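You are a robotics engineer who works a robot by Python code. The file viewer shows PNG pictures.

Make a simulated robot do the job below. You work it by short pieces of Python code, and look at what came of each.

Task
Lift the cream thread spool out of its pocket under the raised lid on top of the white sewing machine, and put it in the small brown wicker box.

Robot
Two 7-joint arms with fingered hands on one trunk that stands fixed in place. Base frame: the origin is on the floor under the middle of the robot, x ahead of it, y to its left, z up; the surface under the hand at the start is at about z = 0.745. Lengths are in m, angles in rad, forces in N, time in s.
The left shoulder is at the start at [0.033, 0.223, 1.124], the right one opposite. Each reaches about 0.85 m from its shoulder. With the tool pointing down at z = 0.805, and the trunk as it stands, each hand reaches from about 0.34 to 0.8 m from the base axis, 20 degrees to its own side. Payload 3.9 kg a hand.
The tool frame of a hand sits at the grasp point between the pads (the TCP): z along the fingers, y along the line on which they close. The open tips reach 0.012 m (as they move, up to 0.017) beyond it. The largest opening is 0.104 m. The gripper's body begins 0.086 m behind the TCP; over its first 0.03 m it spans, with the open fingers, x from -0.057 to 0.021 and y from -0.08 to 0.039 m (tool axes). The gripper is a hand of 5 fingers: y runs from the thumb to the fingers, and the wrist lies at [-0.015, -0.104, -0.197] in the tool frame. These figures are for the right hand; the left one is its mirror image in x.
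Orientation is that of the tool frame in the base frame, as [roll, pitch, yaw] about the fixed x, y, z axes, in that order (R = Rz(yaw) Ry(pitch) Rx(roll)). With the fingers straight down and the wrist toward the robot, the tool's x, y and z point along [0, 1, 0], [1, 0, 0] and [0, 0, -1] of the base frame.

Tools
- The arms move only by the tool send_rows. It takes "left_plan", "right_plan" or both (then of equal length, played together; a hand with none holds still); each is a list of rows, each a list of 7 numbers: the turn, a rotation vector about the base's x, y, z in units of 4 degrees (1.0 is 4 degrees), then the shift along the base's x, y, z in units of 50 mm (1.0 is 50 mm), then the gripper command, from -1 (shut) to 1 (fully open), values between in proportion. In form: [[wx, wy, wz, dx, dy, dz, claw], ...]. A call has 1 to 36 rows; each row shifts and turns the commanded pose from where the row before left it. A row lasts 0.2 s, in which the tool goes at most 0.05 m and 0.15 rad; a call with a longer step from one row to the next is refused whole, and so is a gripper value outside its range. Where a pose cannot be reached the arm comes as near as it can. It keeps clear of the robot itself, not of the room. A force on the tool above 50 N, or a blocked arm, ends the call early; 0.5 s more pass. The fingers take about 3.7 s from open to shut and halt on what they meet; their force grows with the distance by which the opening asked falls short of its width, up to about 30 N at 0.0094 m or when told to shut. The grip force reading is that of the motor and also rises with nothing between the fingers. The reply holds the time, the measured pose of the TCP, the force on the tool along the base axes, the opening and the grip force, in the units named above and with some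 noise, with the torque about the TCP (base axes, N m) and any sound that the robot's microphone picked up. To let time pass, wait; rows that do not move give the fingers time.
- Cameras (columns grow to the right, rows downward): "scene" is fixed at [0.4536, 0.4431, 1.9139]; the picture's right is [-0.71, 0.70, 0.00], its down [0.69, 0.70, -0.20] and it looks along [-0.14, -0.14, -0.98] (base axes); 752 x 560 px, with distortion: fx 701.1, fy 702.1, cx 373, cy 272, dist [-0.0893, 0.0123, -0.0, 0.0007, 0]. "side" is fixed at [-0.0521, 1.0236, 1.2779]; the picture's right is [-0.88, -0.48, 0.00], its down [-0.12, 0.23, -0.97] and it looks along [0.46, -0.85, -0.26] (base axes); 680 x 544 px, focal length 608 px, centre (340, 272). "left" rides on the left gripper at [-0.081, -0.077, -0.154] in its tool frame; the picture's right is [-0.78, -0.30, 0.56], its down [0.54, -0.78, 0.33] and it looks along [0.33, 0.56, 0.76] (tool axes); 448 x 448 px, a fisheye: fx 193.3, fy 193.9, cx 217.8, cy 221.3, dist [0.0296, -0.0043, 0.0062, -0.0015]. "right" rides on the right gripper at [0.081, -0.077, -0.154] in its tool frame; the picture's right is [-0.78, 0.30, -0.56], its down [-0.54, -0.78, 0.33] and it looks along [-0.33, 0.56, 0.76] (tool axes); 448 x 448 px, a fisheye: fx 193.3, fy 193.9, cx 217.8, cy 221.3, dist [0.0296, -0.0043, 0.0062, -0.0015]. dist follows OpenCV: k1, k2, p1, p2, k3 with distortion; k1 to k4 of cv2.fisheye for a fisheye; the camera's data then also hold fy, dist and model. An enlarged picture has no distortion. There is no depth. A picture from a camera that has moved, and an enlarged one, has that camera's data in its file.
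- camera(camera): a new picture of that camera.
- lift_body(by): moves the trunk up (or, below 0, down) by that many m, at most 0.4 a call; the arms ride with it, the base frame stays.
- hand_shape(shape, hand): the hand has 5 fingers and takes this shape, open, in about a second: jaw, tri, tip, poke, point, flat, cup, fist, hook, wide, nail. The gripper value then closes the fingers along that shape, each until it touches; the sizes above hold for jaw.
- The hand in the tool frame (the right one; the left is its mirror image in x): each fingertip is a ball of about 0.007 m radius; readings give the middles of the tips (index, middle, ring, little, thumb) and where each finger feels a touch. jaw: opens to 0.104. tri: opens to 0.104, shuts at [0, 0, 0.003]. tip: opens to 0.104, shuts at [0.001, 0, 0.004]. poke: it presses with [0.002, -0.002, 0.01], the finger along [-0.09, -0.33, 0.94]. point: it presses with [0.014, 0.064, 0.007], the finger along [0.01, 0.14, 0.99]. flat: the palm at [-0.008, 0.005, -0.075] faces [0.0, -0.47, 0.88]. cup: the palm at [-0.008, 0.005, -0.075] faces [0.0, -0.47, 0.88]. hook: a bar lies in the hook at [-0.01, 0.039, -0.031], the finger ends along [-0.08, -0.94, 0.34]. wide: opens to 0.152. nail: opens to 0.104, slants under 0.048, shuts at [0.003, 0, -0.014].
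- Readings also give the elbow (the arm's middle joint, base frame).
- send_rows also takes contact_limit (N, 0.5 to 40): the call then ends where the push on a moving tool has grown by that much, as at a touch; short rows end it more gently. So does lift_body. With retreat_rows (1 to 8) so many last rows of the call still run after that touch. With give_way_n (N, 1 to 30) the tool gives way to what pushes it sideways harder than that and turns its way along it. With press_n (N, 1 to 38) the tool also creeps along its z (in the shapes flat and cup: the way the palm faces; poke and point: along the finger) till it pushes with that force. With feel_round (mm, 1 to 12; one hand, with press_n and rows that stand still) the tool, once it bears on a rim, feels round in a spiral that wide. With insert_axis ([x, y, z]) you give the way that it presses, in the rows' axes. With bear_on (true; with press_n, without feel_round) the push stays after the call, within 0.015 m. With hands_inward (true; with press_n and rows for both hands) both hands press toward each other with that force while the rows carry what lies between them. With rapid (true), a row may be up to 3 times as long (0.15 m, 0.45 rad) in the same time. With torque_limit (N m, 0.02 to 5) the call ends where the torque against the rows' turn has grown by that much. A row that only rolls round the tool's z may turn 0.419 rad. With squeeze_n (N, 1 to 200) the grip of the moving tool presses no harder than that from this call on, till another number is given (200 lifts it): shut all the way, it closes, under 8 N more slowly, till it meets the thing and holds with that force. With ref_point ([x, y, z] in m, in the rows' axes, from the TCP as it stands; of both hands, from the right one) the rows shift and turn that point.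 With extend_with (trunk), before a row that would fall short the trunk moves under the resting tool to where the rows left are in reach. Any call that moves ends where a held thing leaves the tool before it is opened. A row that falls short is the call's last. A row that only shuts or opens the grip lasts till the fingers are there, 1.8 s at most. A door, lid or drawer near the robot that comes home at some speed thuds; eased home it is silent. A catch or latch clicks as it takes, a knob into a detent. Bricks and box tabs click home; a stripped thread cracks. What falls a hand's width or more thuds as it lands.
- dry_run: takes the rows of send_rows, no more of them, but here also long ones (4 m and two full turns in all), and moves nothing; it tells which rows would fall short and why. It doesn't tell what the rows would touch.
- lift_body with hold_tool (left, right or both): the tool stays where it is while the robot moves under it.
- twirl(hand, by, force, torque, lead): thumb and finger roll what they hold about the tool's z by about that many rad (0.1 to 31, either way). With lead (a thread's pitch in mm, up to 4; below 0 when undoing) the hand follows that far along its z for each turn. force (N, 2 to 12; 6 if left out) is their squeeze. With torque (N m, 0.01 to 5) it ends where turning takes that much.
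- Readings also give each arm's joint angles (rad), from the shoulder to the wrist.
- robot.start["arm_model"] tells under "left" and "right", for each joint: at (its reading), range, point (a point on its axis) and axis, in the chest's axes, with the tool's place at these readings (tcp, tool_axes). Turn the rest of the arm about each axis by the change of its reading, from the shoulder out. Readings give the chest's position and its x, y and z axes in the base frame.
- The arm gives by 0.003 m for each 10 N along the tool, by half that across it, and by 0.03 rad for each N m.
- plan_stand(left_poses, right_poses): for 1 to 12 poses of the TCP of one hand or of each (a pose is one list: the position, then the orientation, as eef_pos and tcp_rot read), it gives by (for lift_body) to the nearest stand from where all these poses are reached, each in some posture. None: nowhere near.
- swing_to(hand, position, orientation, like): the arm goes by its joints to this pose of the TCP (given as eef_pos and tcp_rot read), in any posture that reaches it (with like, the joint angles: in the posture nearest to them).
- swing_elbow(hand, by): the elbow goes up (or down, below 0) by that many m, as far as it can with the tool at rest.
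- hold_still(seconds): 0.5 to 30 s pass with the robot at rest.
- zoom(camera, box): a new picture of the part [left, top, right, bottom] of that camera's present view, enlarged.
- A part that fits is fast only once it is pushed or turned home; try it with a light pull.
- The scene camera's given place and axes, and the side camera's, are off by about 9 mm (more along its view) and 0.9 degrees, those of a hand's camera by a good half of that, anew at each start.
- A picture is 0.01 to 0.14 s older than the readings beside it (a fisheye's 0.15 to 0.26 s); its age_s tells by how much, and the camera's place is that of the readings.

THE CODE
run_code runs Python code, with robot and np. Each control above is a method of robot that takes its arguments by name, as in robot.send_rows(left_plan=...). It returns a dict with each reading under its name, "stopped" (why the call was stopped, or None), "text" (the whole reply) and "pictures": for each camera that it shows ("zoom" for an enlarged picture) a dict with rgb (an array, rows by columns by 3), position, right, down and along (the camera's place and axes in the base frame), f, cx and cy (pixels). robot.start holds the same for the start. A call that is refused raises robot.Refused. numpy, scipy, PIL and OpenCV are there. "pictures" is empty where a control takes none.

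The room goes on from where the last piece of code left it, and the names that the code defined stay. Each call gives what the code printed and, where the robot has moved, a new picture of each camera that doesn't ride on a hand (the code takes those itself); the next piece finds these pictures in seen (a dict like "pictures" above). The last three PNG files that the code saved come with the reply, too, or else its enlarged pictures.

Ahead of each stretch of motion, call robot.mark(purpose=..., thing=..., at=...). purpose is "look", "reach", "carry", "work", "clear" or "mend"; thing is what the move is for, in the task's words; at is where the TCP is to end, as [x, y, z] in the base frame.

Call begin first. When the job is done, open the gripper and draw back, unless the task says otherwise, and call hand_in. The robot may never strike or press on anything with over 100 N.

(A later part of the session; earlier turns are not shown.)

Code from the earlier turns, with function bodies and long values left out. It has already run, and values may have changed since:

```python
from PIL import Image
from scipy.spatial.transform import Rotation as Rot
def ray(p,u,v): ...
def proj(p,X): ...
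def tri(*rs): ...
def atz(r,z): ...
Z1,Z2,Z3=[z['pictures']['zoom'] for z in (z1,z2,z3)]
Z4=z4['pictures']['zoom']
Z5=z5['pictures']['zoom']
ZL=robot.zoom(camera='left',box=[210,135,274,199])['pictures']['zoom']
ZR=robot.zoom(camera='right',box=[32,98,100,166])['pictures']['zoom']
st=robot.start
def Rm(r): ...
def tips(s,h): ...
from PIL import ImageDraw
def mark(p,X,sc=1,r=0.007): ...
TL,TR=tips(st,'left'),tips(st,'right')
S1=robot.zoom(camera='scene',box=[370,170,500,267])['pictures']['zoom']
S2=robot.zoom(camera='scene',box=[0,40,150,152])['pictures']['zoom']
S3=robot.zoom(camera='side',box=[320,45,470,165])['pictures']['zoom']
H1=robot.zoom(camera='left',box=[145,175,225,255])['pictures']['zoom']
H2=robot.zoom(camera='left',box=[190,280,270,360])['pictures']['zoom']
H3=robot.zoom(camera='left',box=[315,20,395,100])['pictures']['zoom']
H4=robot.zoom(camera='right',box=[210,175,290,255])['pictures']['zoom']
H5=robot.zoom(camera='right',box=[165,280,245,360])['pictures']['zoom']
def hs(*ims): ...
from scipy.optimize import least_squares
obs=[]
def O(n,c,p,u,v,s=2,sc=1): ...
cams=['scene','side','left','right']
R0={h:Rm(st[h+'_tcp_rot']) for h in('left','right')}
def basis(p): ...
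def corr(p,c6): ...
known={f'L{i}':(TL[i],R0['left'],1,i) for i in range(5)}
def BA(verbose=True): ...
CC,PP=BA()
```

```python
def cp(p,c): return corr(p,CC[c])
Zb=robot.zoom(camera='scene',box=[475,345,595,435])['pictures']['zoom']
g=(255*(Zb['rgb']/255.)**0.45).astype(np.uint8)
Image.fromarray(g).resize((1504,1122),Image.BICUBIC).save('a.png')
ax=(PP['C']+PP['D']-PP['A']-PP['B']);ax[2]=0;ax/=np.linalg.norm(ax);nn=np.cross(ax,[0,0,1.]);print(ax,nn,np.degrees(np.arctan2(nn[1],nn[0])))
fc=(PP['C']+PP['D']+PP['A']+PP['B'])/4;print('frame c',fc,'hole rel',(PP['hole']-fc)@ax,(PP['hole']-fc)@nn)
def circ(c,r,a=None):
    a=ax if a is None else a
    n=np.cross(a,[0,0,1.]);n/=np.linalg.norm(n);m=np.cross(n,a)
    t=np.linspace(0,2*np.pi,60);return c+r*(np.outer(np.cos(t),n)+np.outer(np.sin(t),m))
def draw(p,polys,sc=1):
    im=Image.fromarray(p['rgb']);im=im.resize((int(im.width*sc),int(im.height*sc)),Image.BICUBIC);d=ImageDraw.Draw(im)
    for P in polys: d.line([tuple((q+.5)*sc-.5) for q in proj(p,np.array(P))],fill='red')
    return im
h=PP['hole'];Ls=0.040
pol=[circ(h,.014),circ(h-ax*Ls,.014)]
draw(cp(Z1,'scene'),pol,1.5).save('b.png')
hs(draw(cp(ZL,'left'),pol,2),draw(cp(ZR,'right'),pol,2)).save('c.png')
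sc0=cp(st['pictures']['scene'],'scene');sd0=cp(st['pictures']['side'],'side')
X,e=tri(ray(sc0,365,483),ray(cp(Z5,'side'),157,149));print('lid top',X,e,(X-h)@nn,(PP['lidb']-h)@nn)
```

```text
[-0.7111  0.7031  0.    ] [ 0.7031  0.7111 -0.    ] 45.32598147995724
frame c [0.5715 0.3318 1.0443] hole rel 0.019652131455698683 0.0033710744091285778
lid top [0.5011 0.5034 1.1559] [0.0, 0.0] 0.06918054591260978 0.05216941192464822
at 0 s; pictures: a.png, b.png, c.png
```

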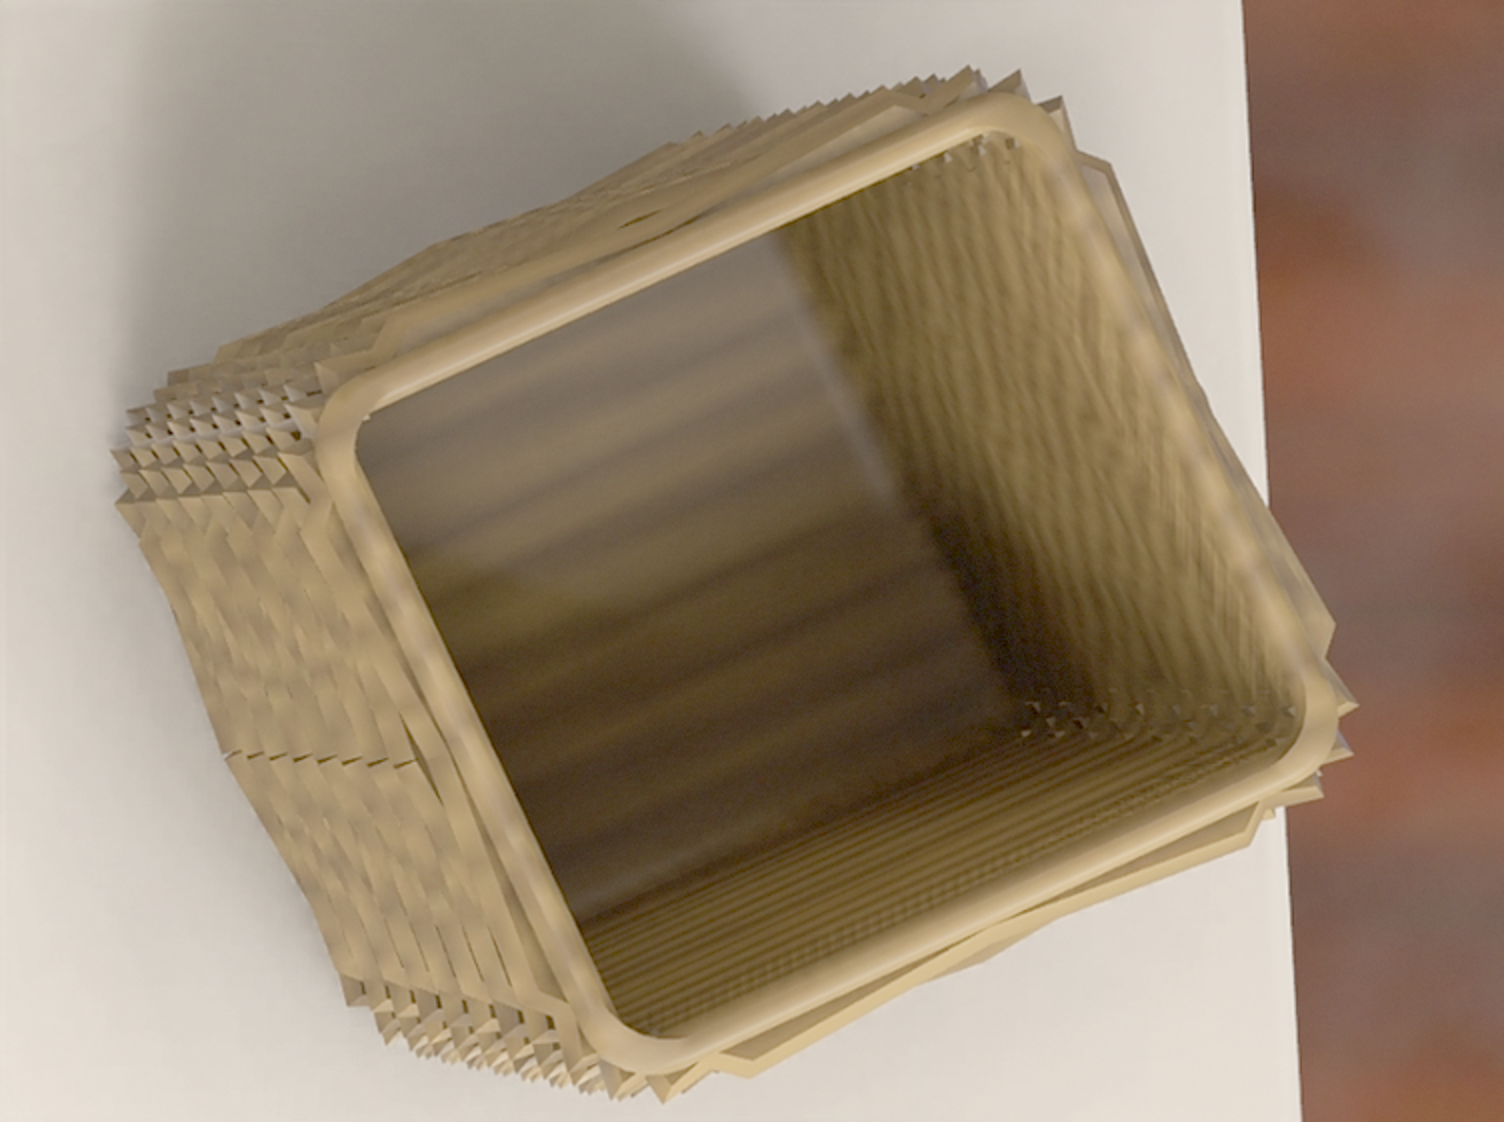

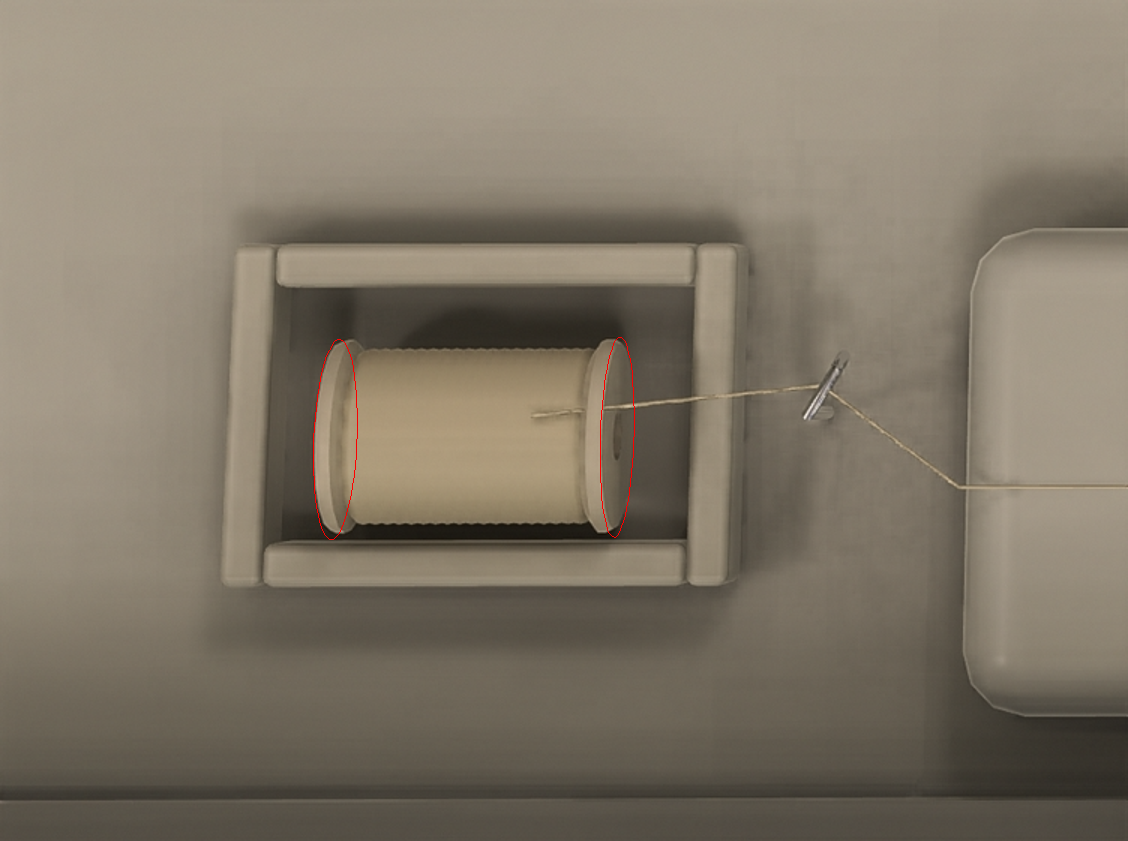

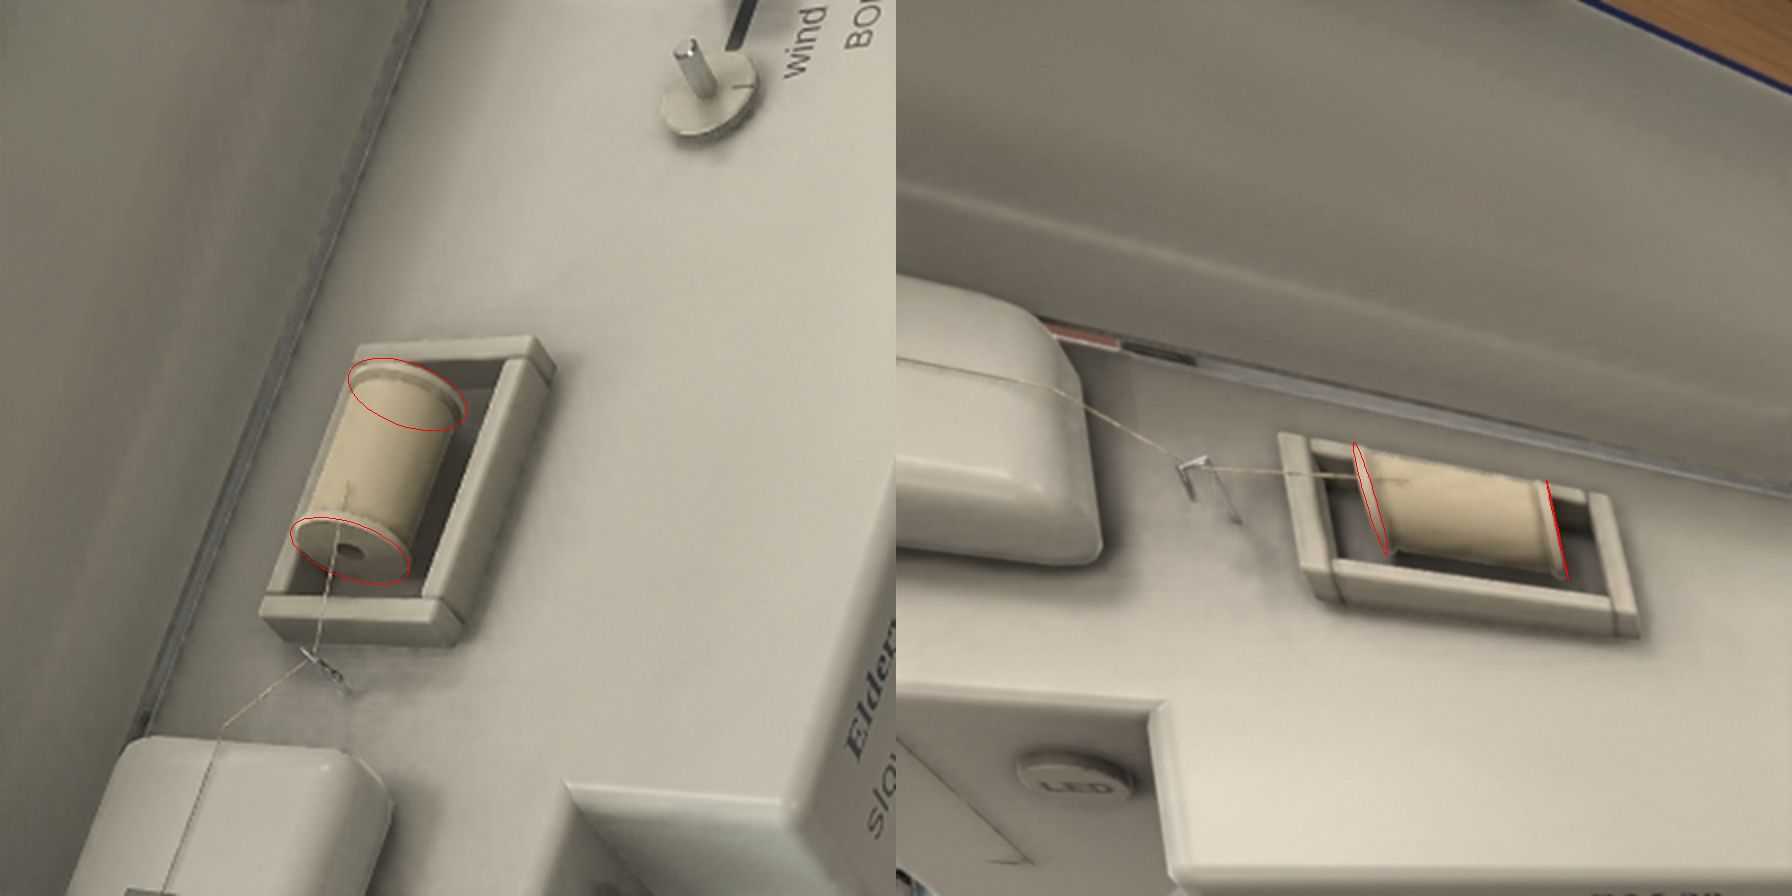

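```python
sp=fc+0.003*nn;sp[2]=1.0457;print('spool',sp)
pb=cp(Zb,'scene')
def pz(u,v,z): return atz(ray(pb,(u+.5)/2-.5,(v+.5)/2-.5),z)
def inter(a,b,c,d):
    t=np.linalg.solve(np.c_[(b-a)[:2],-(d-c)[:2]],(c-a)[:2]);return a+t[0]*(b-a)
E=[[pz(*q,0.954) for q in e] for e in [((400,400),(900,170)),((1060,200),(1290,660)),((1240,780),(720,1022)),((590,970),(370,490))]]
BC=np.array([inter(*E[i-1],*E[i]) for i in range(4)]);print(BC,np.linalg.norm(BC-np.roll(BC,1,0),axis=1));bc=BC.mean(0);print('box c',bc)
print('floor',tri(ray(pb,1020/2,725/2),(BC[2],np.array([0,0,1.]))))
def Ry(deg): return Rm([np.pi,0,np.pi/2+np.radians(deg)])
def gv(w): return float(np.clip(2*w/0.104-1,-1,1))
def ease(n):
    t=np.linspace(0,1,n+1);return (1-np.cos(np.pi*t))/2
def bez(pts,s):
    pts=[np.array(p,float) for p in pts];tt=np.linspace(0,1,400)
    from math import comb
    n=len(pts)-1;C=sum(np.outer(comb(n,i)*tt**i*(1-tt)**(n-i),p) for i,p in enumerate(pts))
    l=np.r_[0,np.cumsum(np.linalg.norm(np.diff(C,axis=0),axis=1))];l/=l[-1]
    return np.array([np.interp(s,l,C[:,k]) for k in range(3)]).T
def rows(pts,Ra,Rb,n,g):
    s=ease(n);P=bez(pts,s);w=Rot.from_matrix(Rb@Ra.T).as_rotvec()
    return [list(map(float,np.r_[w*(s[i+1]-s[i])/np.radians(4),(P[i+1]-P[i])/0.05,g])) for i in range(n)]
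p0=np.array(st['left_eef_pos']);Rg=Ry(45.3)
pre=sp-0.002*nn+[0,0,0.040]
r1=rows([p0,pre-0.04*nn+[0,0,0.13],pre],R0['left'],Rg,16,gv(0.034))
print(robot.dry_run(left_plan=r1)['text'])
gp=sp+[0,0,0.011]
for yaw in (20.4,116.5):
    rr=rows([p0,pre],R0['left'],Rg,4,0)+rows([pre,gp],Rg,Rg,1,0)+rows([gp,gp+[0,0,.08]],Rg,Rg,1,0)+rows([gp+[0,0,.08],bc+[0,0,.12]],Rg,Ry(yaw),5,0)+rows([bc+[0,0,.12],bc-[0,0,.05]],Ry(yaw),Ry(yaw),3,0)
    print(yaw,robot.dry_run(left_plan=rr)['text'])
```

```text
spool [0.5736 0.3339 1.0457]
[[0.2935 0.5567 0.954 ]
 [0.2164 0.5863 0.954 ]
 [0.2421 0.6552 0.954 ]
 [0.3206 0.6248 0.954 ]] [0.0733 0.0826 0.0736 0.0842]
box c [0.2682 0.6057 0.954 ]
floor (array([0.2419, 0.655 , 0.8359]), [0.0003, 0.0003])
every row is in reach
left fingertips at the last pose, as now bent (base frame): [[0.618, 0.369, 1.083], [0.606, 0.382, 1.082], [0.595, 0.394, 1.086], [0.582, 0.403, 1.105], [0.531, 0.29, 1.084]]
20.4 every row is in reach
left fingertips at the last pose, as now bent (base frame): [[0.325, 0.62, 0.902], [0.32, 0.636, 0.901], [0.315, 0.652, 0.905], [0.307, 0.665, 0.924], [0.213, 0.585, 0.903]]
116.5 every row is in reach
left fingertips at the last pose, as now bent (base frame): [[0.248, 0.66, 0.902], [0.232, 0.653, 0.901], [0.217, 0.647, 0.905], [0.205, 0.637, 0.924], [0.295, 0.553, 0.903]]
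at 0 s; pictures: scene, side
```

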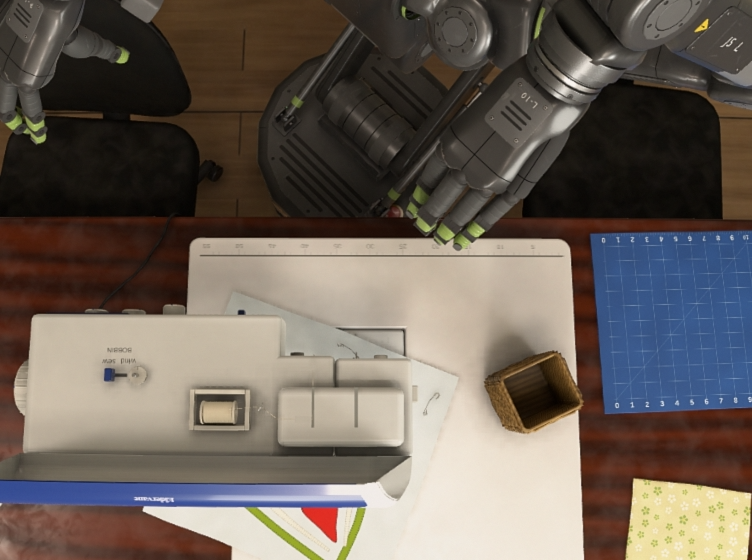

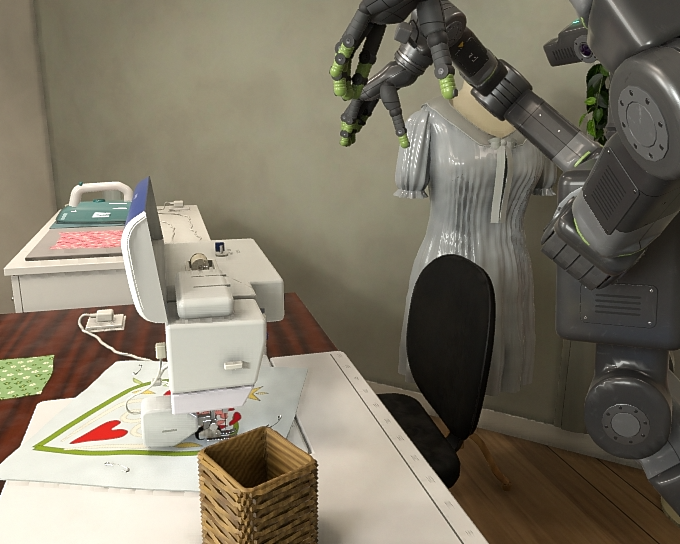

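```python
robot.mark(purpose='reach',thing='cream thread spool',at=[float(x) for x in gp])
s=robot.hand_shape(shape='tip',hand='left');print(s['text'])
T1=robot.zoom(camera='side',box=[320,0,480,128])['pictures']['zoom']
mark(cp(T1,'side'),tips(s,'left'),1.5).save('a.png')
```

```text
time: 0.9
left_eef_pos: [0.2383, 0.3648, 1.2978]
left_tcp_rot: [3.141, 0.003, 1.573]
left_contact_force: [0.4, -0.1, 0.0]
left_torque: [-0.02, 0.01, -0.04]
left_width: 0.103
left_grasp_force: 0.1
left_shape: tip
left_fingertips: [[-0.0013, 0.0584, 0.0023], [0.0091, -0.0042, -0.0418], [0.0247, -0.007, -0.0525], [0.037, -0.0074, -0.0567], [0.0, -0.0586, 0.0016]]
left_joint angles: [0.672, 2.15, 0.41, 1.834, 2.222, -1.702, 0.449]
left_elbow: [-0.0557, 0.4918, 1.2869]
right_eef_pos: [0.4348, 0.0172, 1.2221]
right_tcp_rot: [3.14, 0.002, 1.571]
right_contact_force: [-0.5, -0.8, -1.0]
right_torque: [-0.03, 0.0, 0.0]
right_width: 0.1032
right_grasp_force: 0.0
right_shape: jaw
right_fingertips: [[0.0064, 0.0578, 0.0026], [-0.0112, 0.0589, 0.004], [-0.0283, 0.0587, -0.0004], [-0.0431, 0.0568, -0.0191], [-0.0004, -0.0585, 0.0023]]
right_joint angles: [2.279, 0.241, -1.37, 1.567, -1.59, 1.766, -1.819]
right_elbow: [0.2919, -0.2828, 1.3171]
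trunk travel left (down, up): [-0.242, 0.149]
chest position: [-0.0065, 0.0012, 1.1256]
chest axes: [[0.9967, -0.0001, -0.0811], [0.0, 1.0, -0.0017], [0.0811, 0.0017, 0.9967]]
at 1 s; pictures: scene, side, a.png
```

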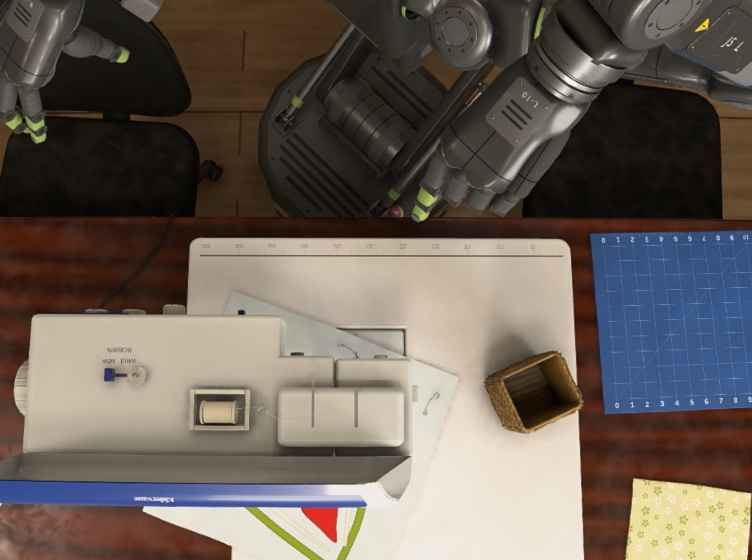

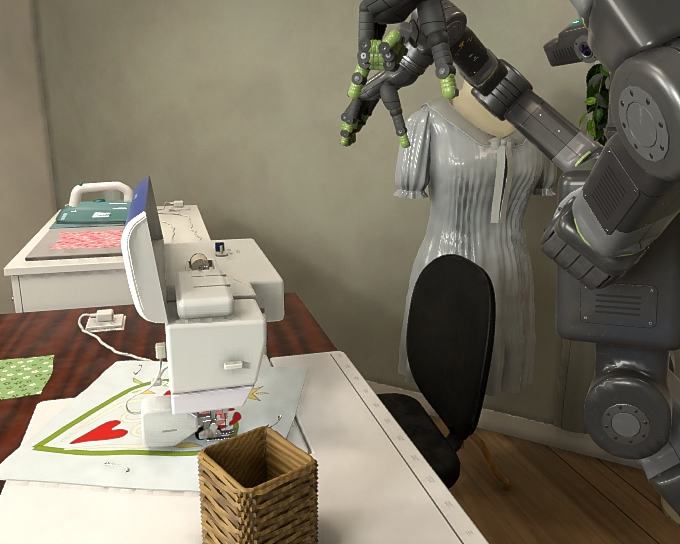

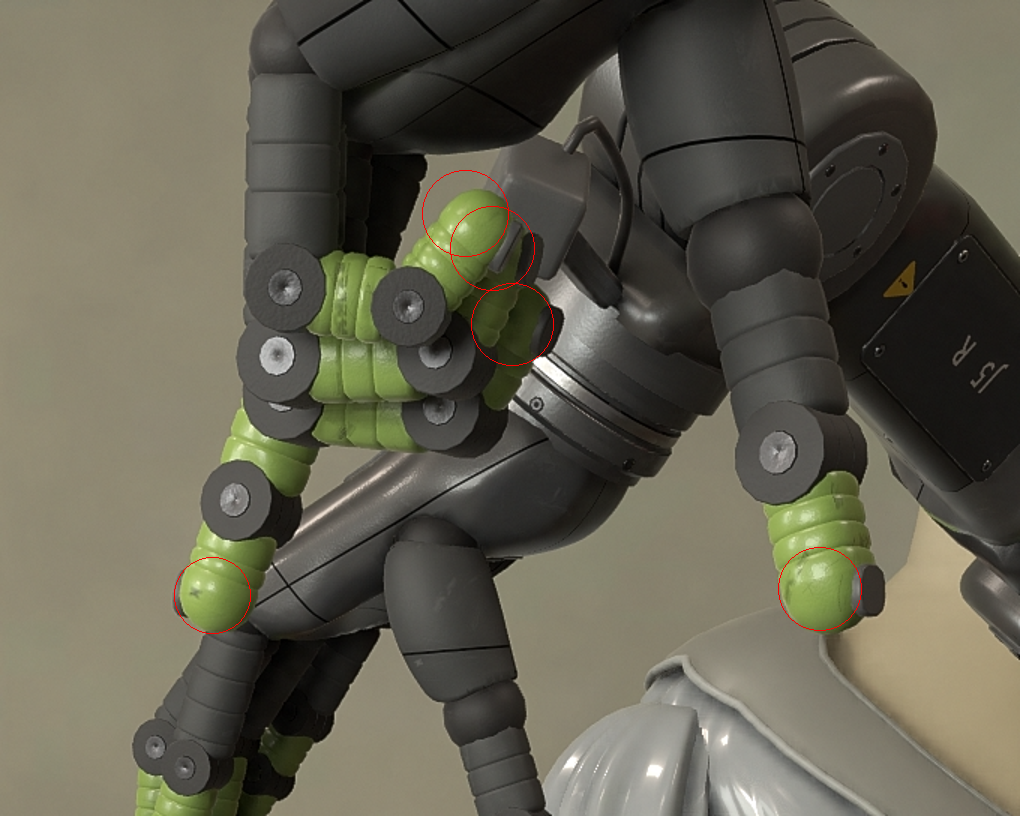

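```python
s_tip=s
def pose(s): return np.array(s['left_eef_pos']),Rm(s['left_tcp_rot'])
def show(s): print('\n'.join(l for l in s['text'].split('\n') if not l.startswith(('right','chest','trunk'))))
p,R=pose(s)
pre=sp-0.001*nn+[0,0,0.034]
s=robot.send_rows(left_plan=rows([p,pre-0.05*nn+[0,0,0.12],pre],R,Rg,18,gv(0.035)));show(s)
def look(c,X,half):
    P=robot.camera(camera=c)['pictures'][c];u,v=proj(cp(P,c),X)[0];H,W=P['rgb'].shape[:2]
    hw=half*W/H;u=np.clip(u,hw,W-hw);v=np.clip(v,half,H-half)
    return robot.zoom(camera=c,box=[int(u-hw),int(v-half),int(u+hw),int(v+half)])['pictures']['zoom']
def ov(p,c,s,polys,sc=1.5):
    q=cp(p,c);im=mark(q,tips(s,'left')[[0,4]],sc);d=ImageDraw.Draw(im)
    for P in polys: d.line([tuple((x+.5)*sc-.5) for x in proj(q,np.array(P))],fill='cyan')
    return im
pol=[circ(sp+ax*.0197,.0135),circ(sp-ax*.0197,.0135),[PP[k] for k in 'ABCDA']]
V1=look('side',sp+[0,0,.025],50);V2=look('left',sp+[0,0,.015],50);V3=look('right',sp+[0,0,.015],34)
ov(V1,'side',s,pol).save('a.png');ov(V2,'left',s,pol,2).save('b.png');ov(V3,'right',s,pol,2).save('c.png')
```

```text
time: 5.8
left_eef_pos: [0.5747, 0.3324, 1.0825]
left_tcp_rot: [-3.137, -0.001, 2.362]
left_contact_force: [0.6, -0.6, 0.5]
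left_torque: [0.02, 0.02, 0.02]
left_width: 0.035
left_grasp_force: 0.1
left_shape: tip
left_fingertips: [[-0.0004, 0.0248, 0.0026], [0.0089, -0.0044, -0.0469], [0.0254, -0.0072, -0.0557], [0.0364, -0.0083, -0.061], [0.0003, -0.0259, 0.003]]
left_joint angles: [-0.689, 2.457, 0.831, 1.524, 1.525, -1.361, 1.473]
left_elbow: [0.2296, 0.4191, 1.3051]
left joints allow a turn about the tool's z of: [2.443, -0.698]
at 6 s; pictures: scene, side, a.png, b.png, c.png
```

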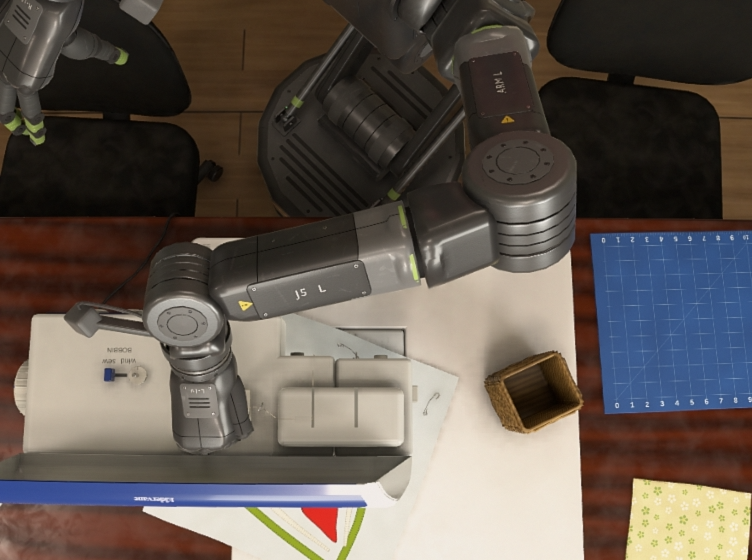

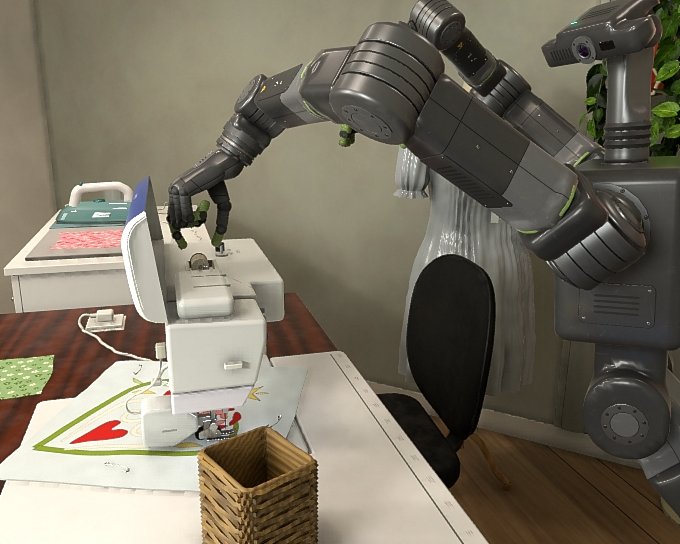

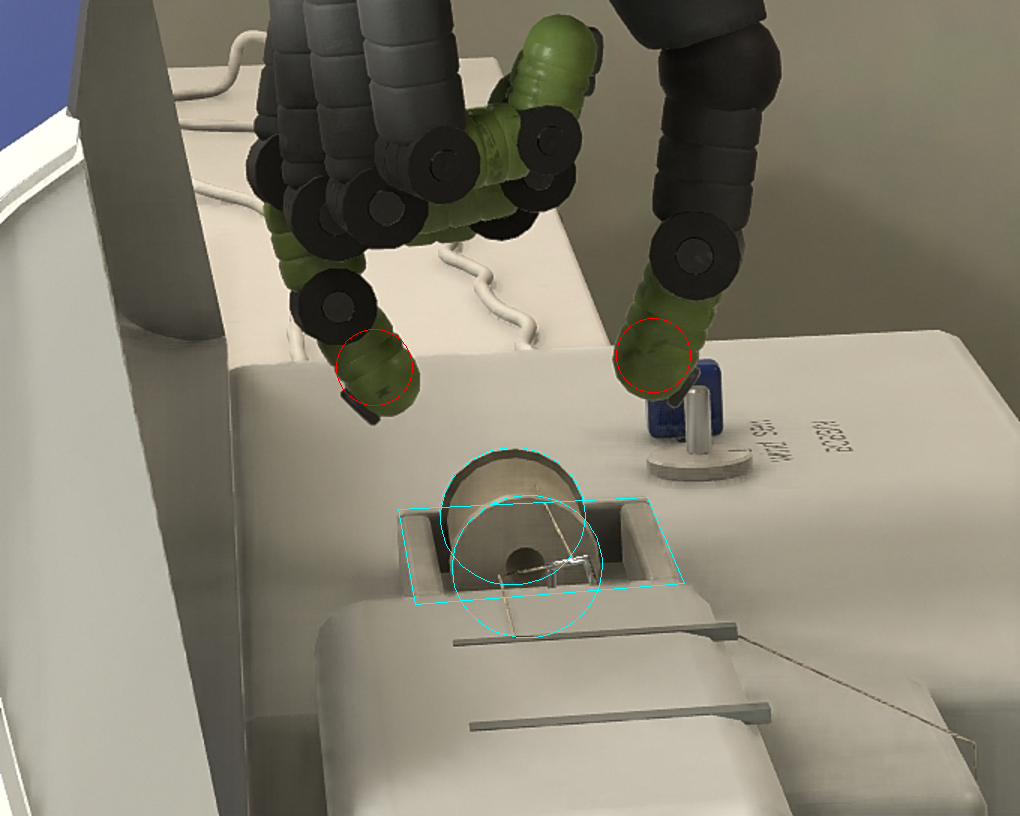

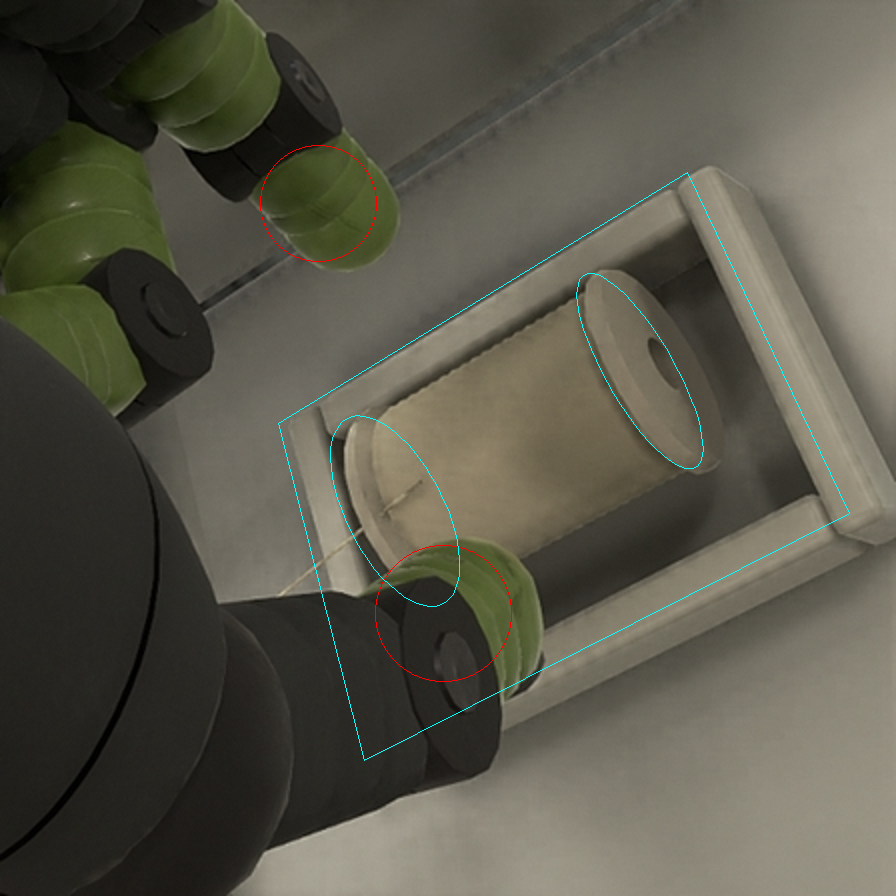

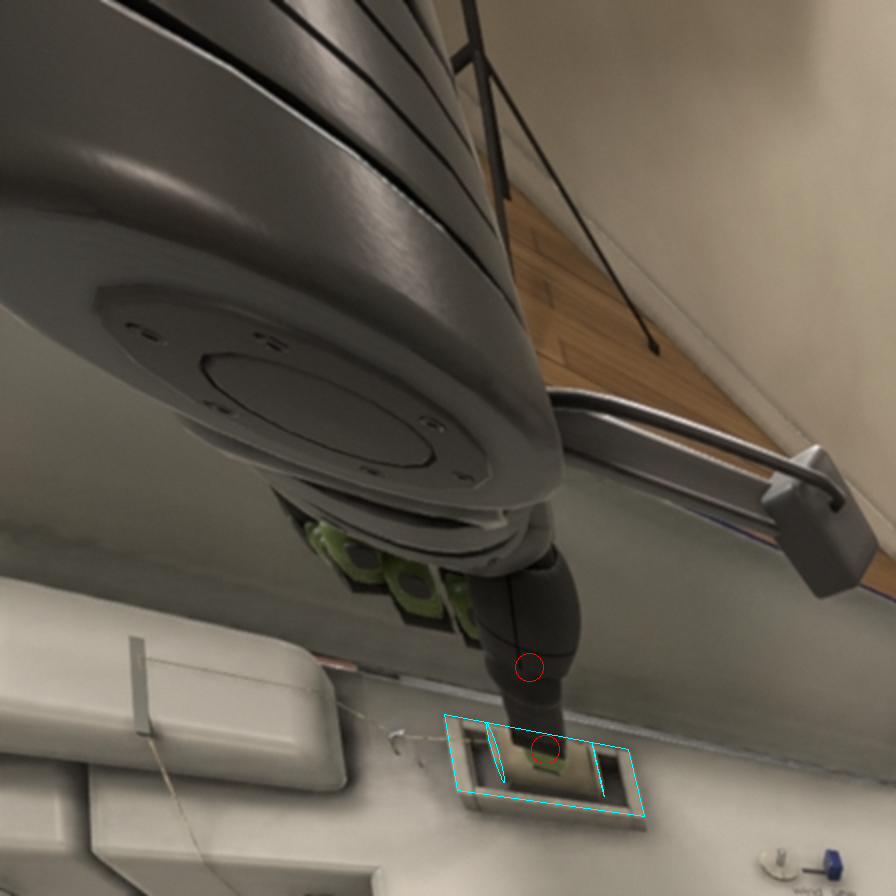

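```python
s_pre=s
p,R=pose(s)
s=robot.send_rows(left_plan=rows([p,p+0.0005*nn-0.0005*ax+[0,0,-0.0245]],R,R,8,gv(0.035)),contact_limit=3);show(s)
V4=look('side',sp+[0,0,.012],45);V5=look('left',sp+[0,0,.005],45)
ov(V4,'side',s,pol).save('a.png');ov(V5,'left',s,[],2).save('b.png')
```

```text
time: 7.8
left_eef_pos: [0.5743, 0.3332, 1.0556]
left_tcp_rot: [-3.137, -0.003, 2.362]
left_contact_force: [0.4, 0.2, -0.9]
left_torque: [0.02, 0.0, -0.02]
left_width: 0.035
left_grasp_force: 0.1
left_shape: tip
left_fingertips: [[-0.0004, 0.0248, 0.0026], [0.0089, -0.0044, -0.0469], [0.0254, -0.0072, -0.0557], [0.0364, -0.0083, -0.061], [0.0003, -0.0259, 0.003]]
left_joint angles: [-0.719, 2.449, 0.81, 1.56, 1.494, -1.325, 1.522]
left_elbow: [0.2311, 0.4212, 1.2909]
left joints allow a turn about the tool's z of: [2.443, -0.698]
at 8 s; pictures: scene, side, a.png, b.png
```

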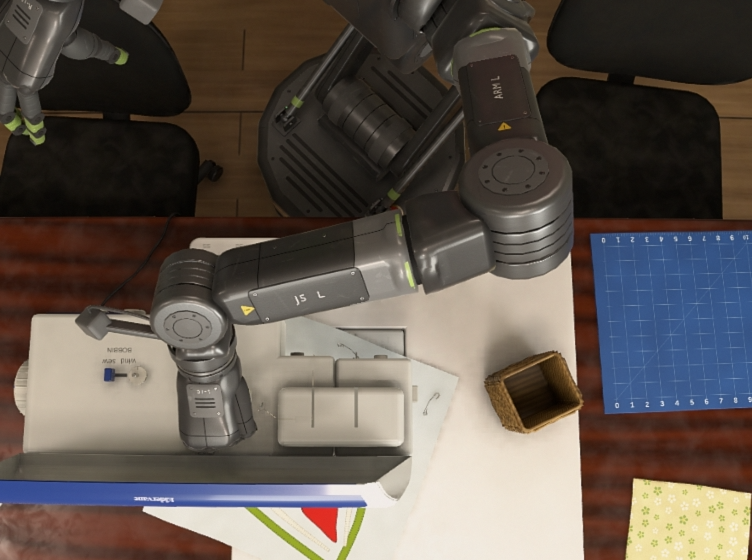

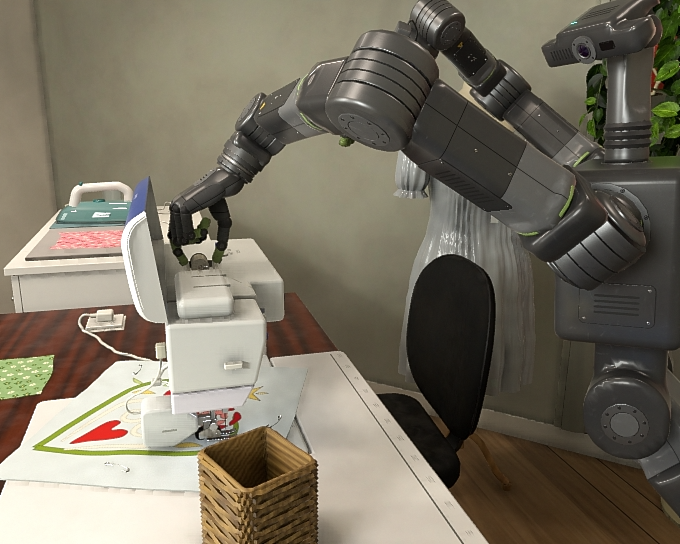

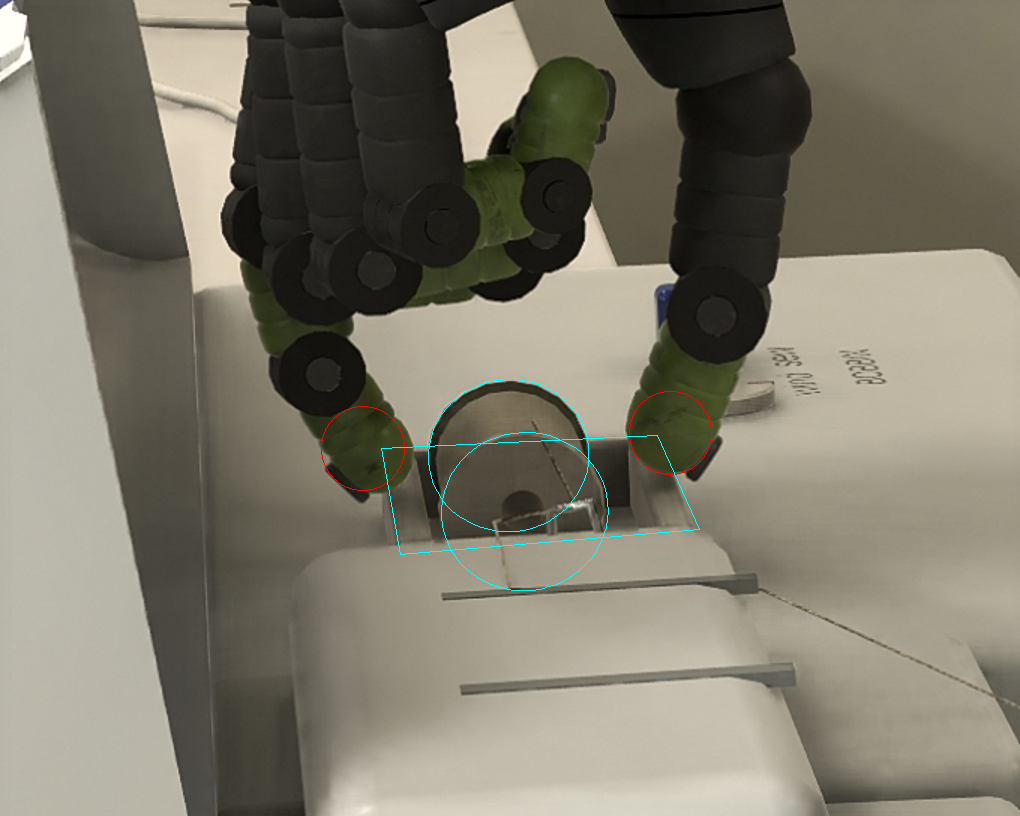

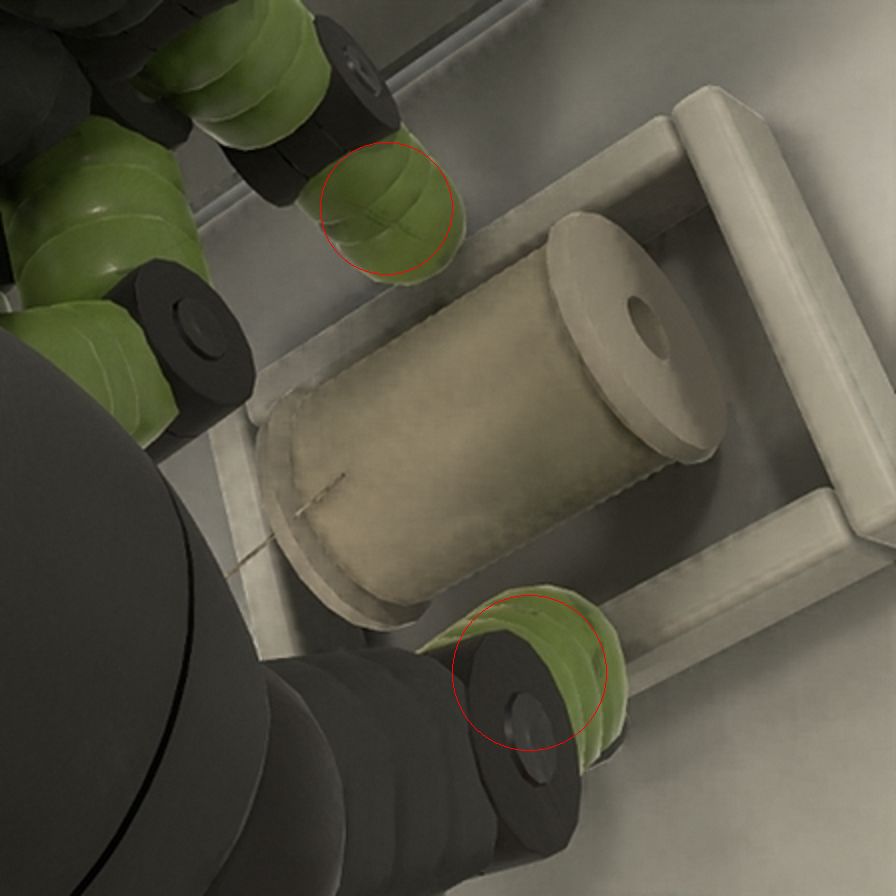

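```python
s=robot.send_rows(left_plan=[[0,0,0,0,0,0,-1]]*2,squeeze_n=5);show(s)
V4=look('side',sp+[0,0,.012],45);V5=look('left',sp+[0,0,.005],45)
ov(V4,'side',s,pol).save('a.png');ov(V5,'left',s,[],2).save('b.png')
```

```text
time: 10.0
left_eef_pos: [0.5738, 0.3329, 1.0562]
left_tcp_rot: [-3.138, -0.001, 2.362]
left_contact_force: [0.4, 1.4, 2.3]
left_mean force: [0.56, 0.44, 1.05]
left_torque: [0.06, -0.05, 0.03]
left_width: 0.0228
left_grasp_force: 5.1
left_shape: tip
left_fingertips: [[-0.0001, 0.0204, 0.0036], [0.0087, -0.0037, -0.0541], [0.0256, -0.0077, -0.0616], [0.0361, -0.0065, -0.0675], [-0.0004, -0.0146, 0.004]]
left_touch: [[-0.0017, 0.0188, 0.0091], -, -, -, [0.0005, -0.0093, 0.0051]]
left_joint angles: [-0.719, 2.449, 0.81, 1.56, 1.492, -1.325, 1.522]
left_elbow: [0.2311, 0.4212, 1.2909]
left joints allow a turn about the tool's z of: [2.443, -0.698]
at 10 s; pictures: scene, side, a.png, b.png
```

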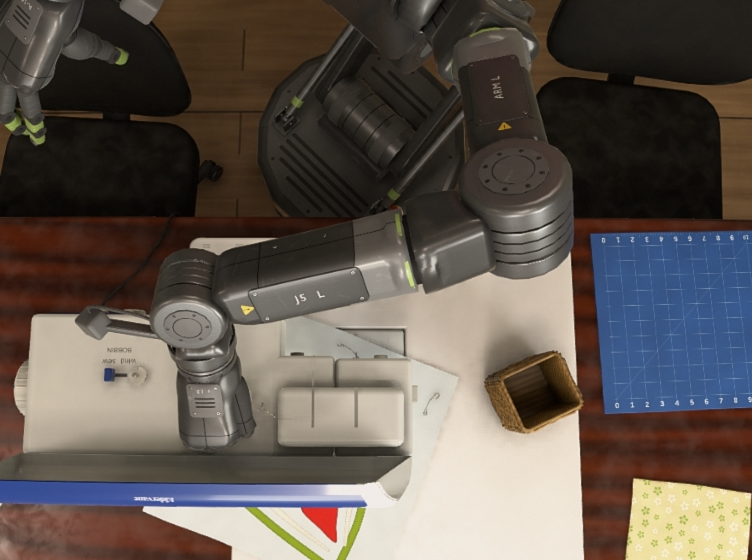

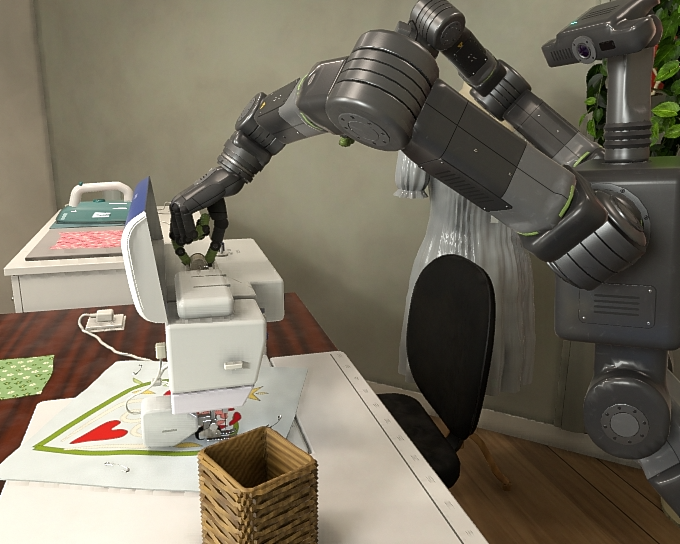

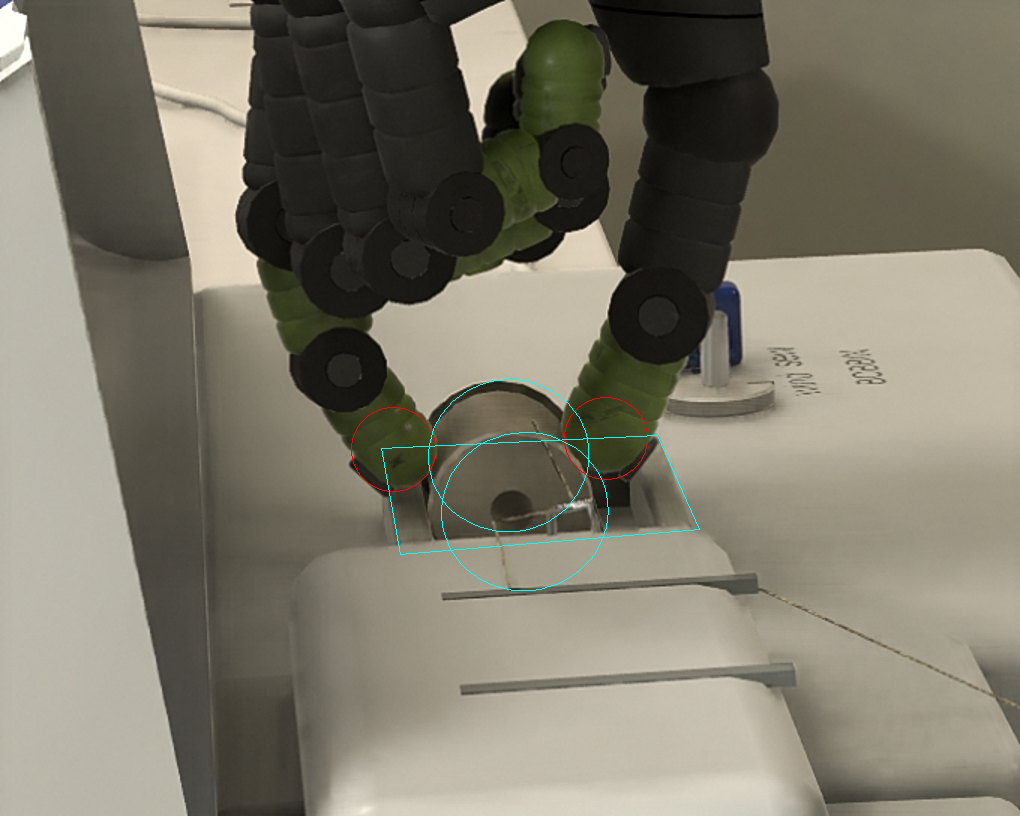

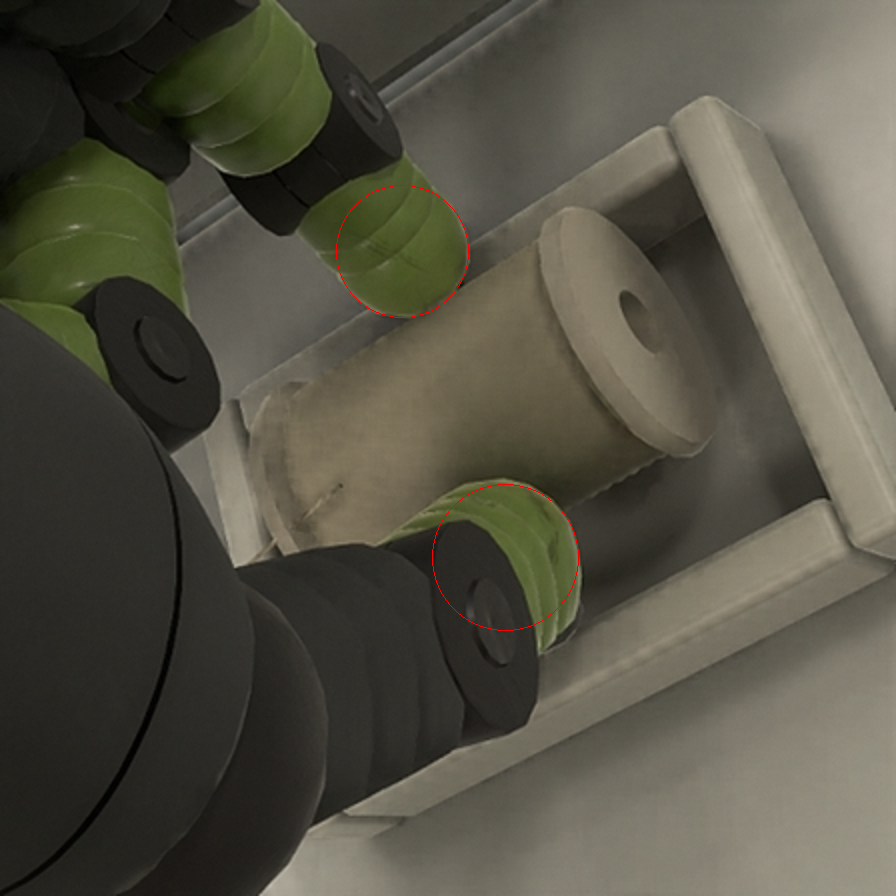

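```python
robot.mark(purpose='carry',thing='cream thread spool',at=[float(bc[0]),float(bc[1]),0.925])
s=robot.send_rows(left_plan=[[0,0,0,0,0,d/50,-1] for d in (0.4,0.6,0.8,1.2,2,2.5,2.5)]);show(s)
V4=look('side',sp+[0,0,.022],45);V5=look('left',sp+[0,0,.015],45)
ov(V4,'side',s,pol).save('a.png');ov(V5,'left',s,[],2).save('b.png')
```

```text
time: 12.0
left_eef_pos: [0.5744, 0.3317, 1.0674]
left_tcp_rot: [-3.137, -0.001, 2.362]
left_contact_force: [-0.5, 0.7, -0.1]
left_torque: [0.02, 0.01, 0.02]
left_width: 0.0097
left_grasp_force: 0.1
left_shape: tip
left_fingertips: [[-0.0016, 0.0141, 0.004], [0.0082, -0.0046, -0.0516], [0.0252, -0.0072, -0.0586], [0.0367, -0.0082, -0.0641], [0.0003, -0.0091, 0.0032]]
left_joint angles: [-0.703, 2.452, 0.815, 1.548, 1.51, -1.339, 1.501]
left_elbow: [0.228, 0.4177, 1.2973]
left joints allow a turn about the tool's z of: [2.443, -0.698]
stopped in row 7 (left hand): the held thing left the tool; the commanded pose is now the measured one
at 12 s; pictures: scene, side, a.png, b.png
```

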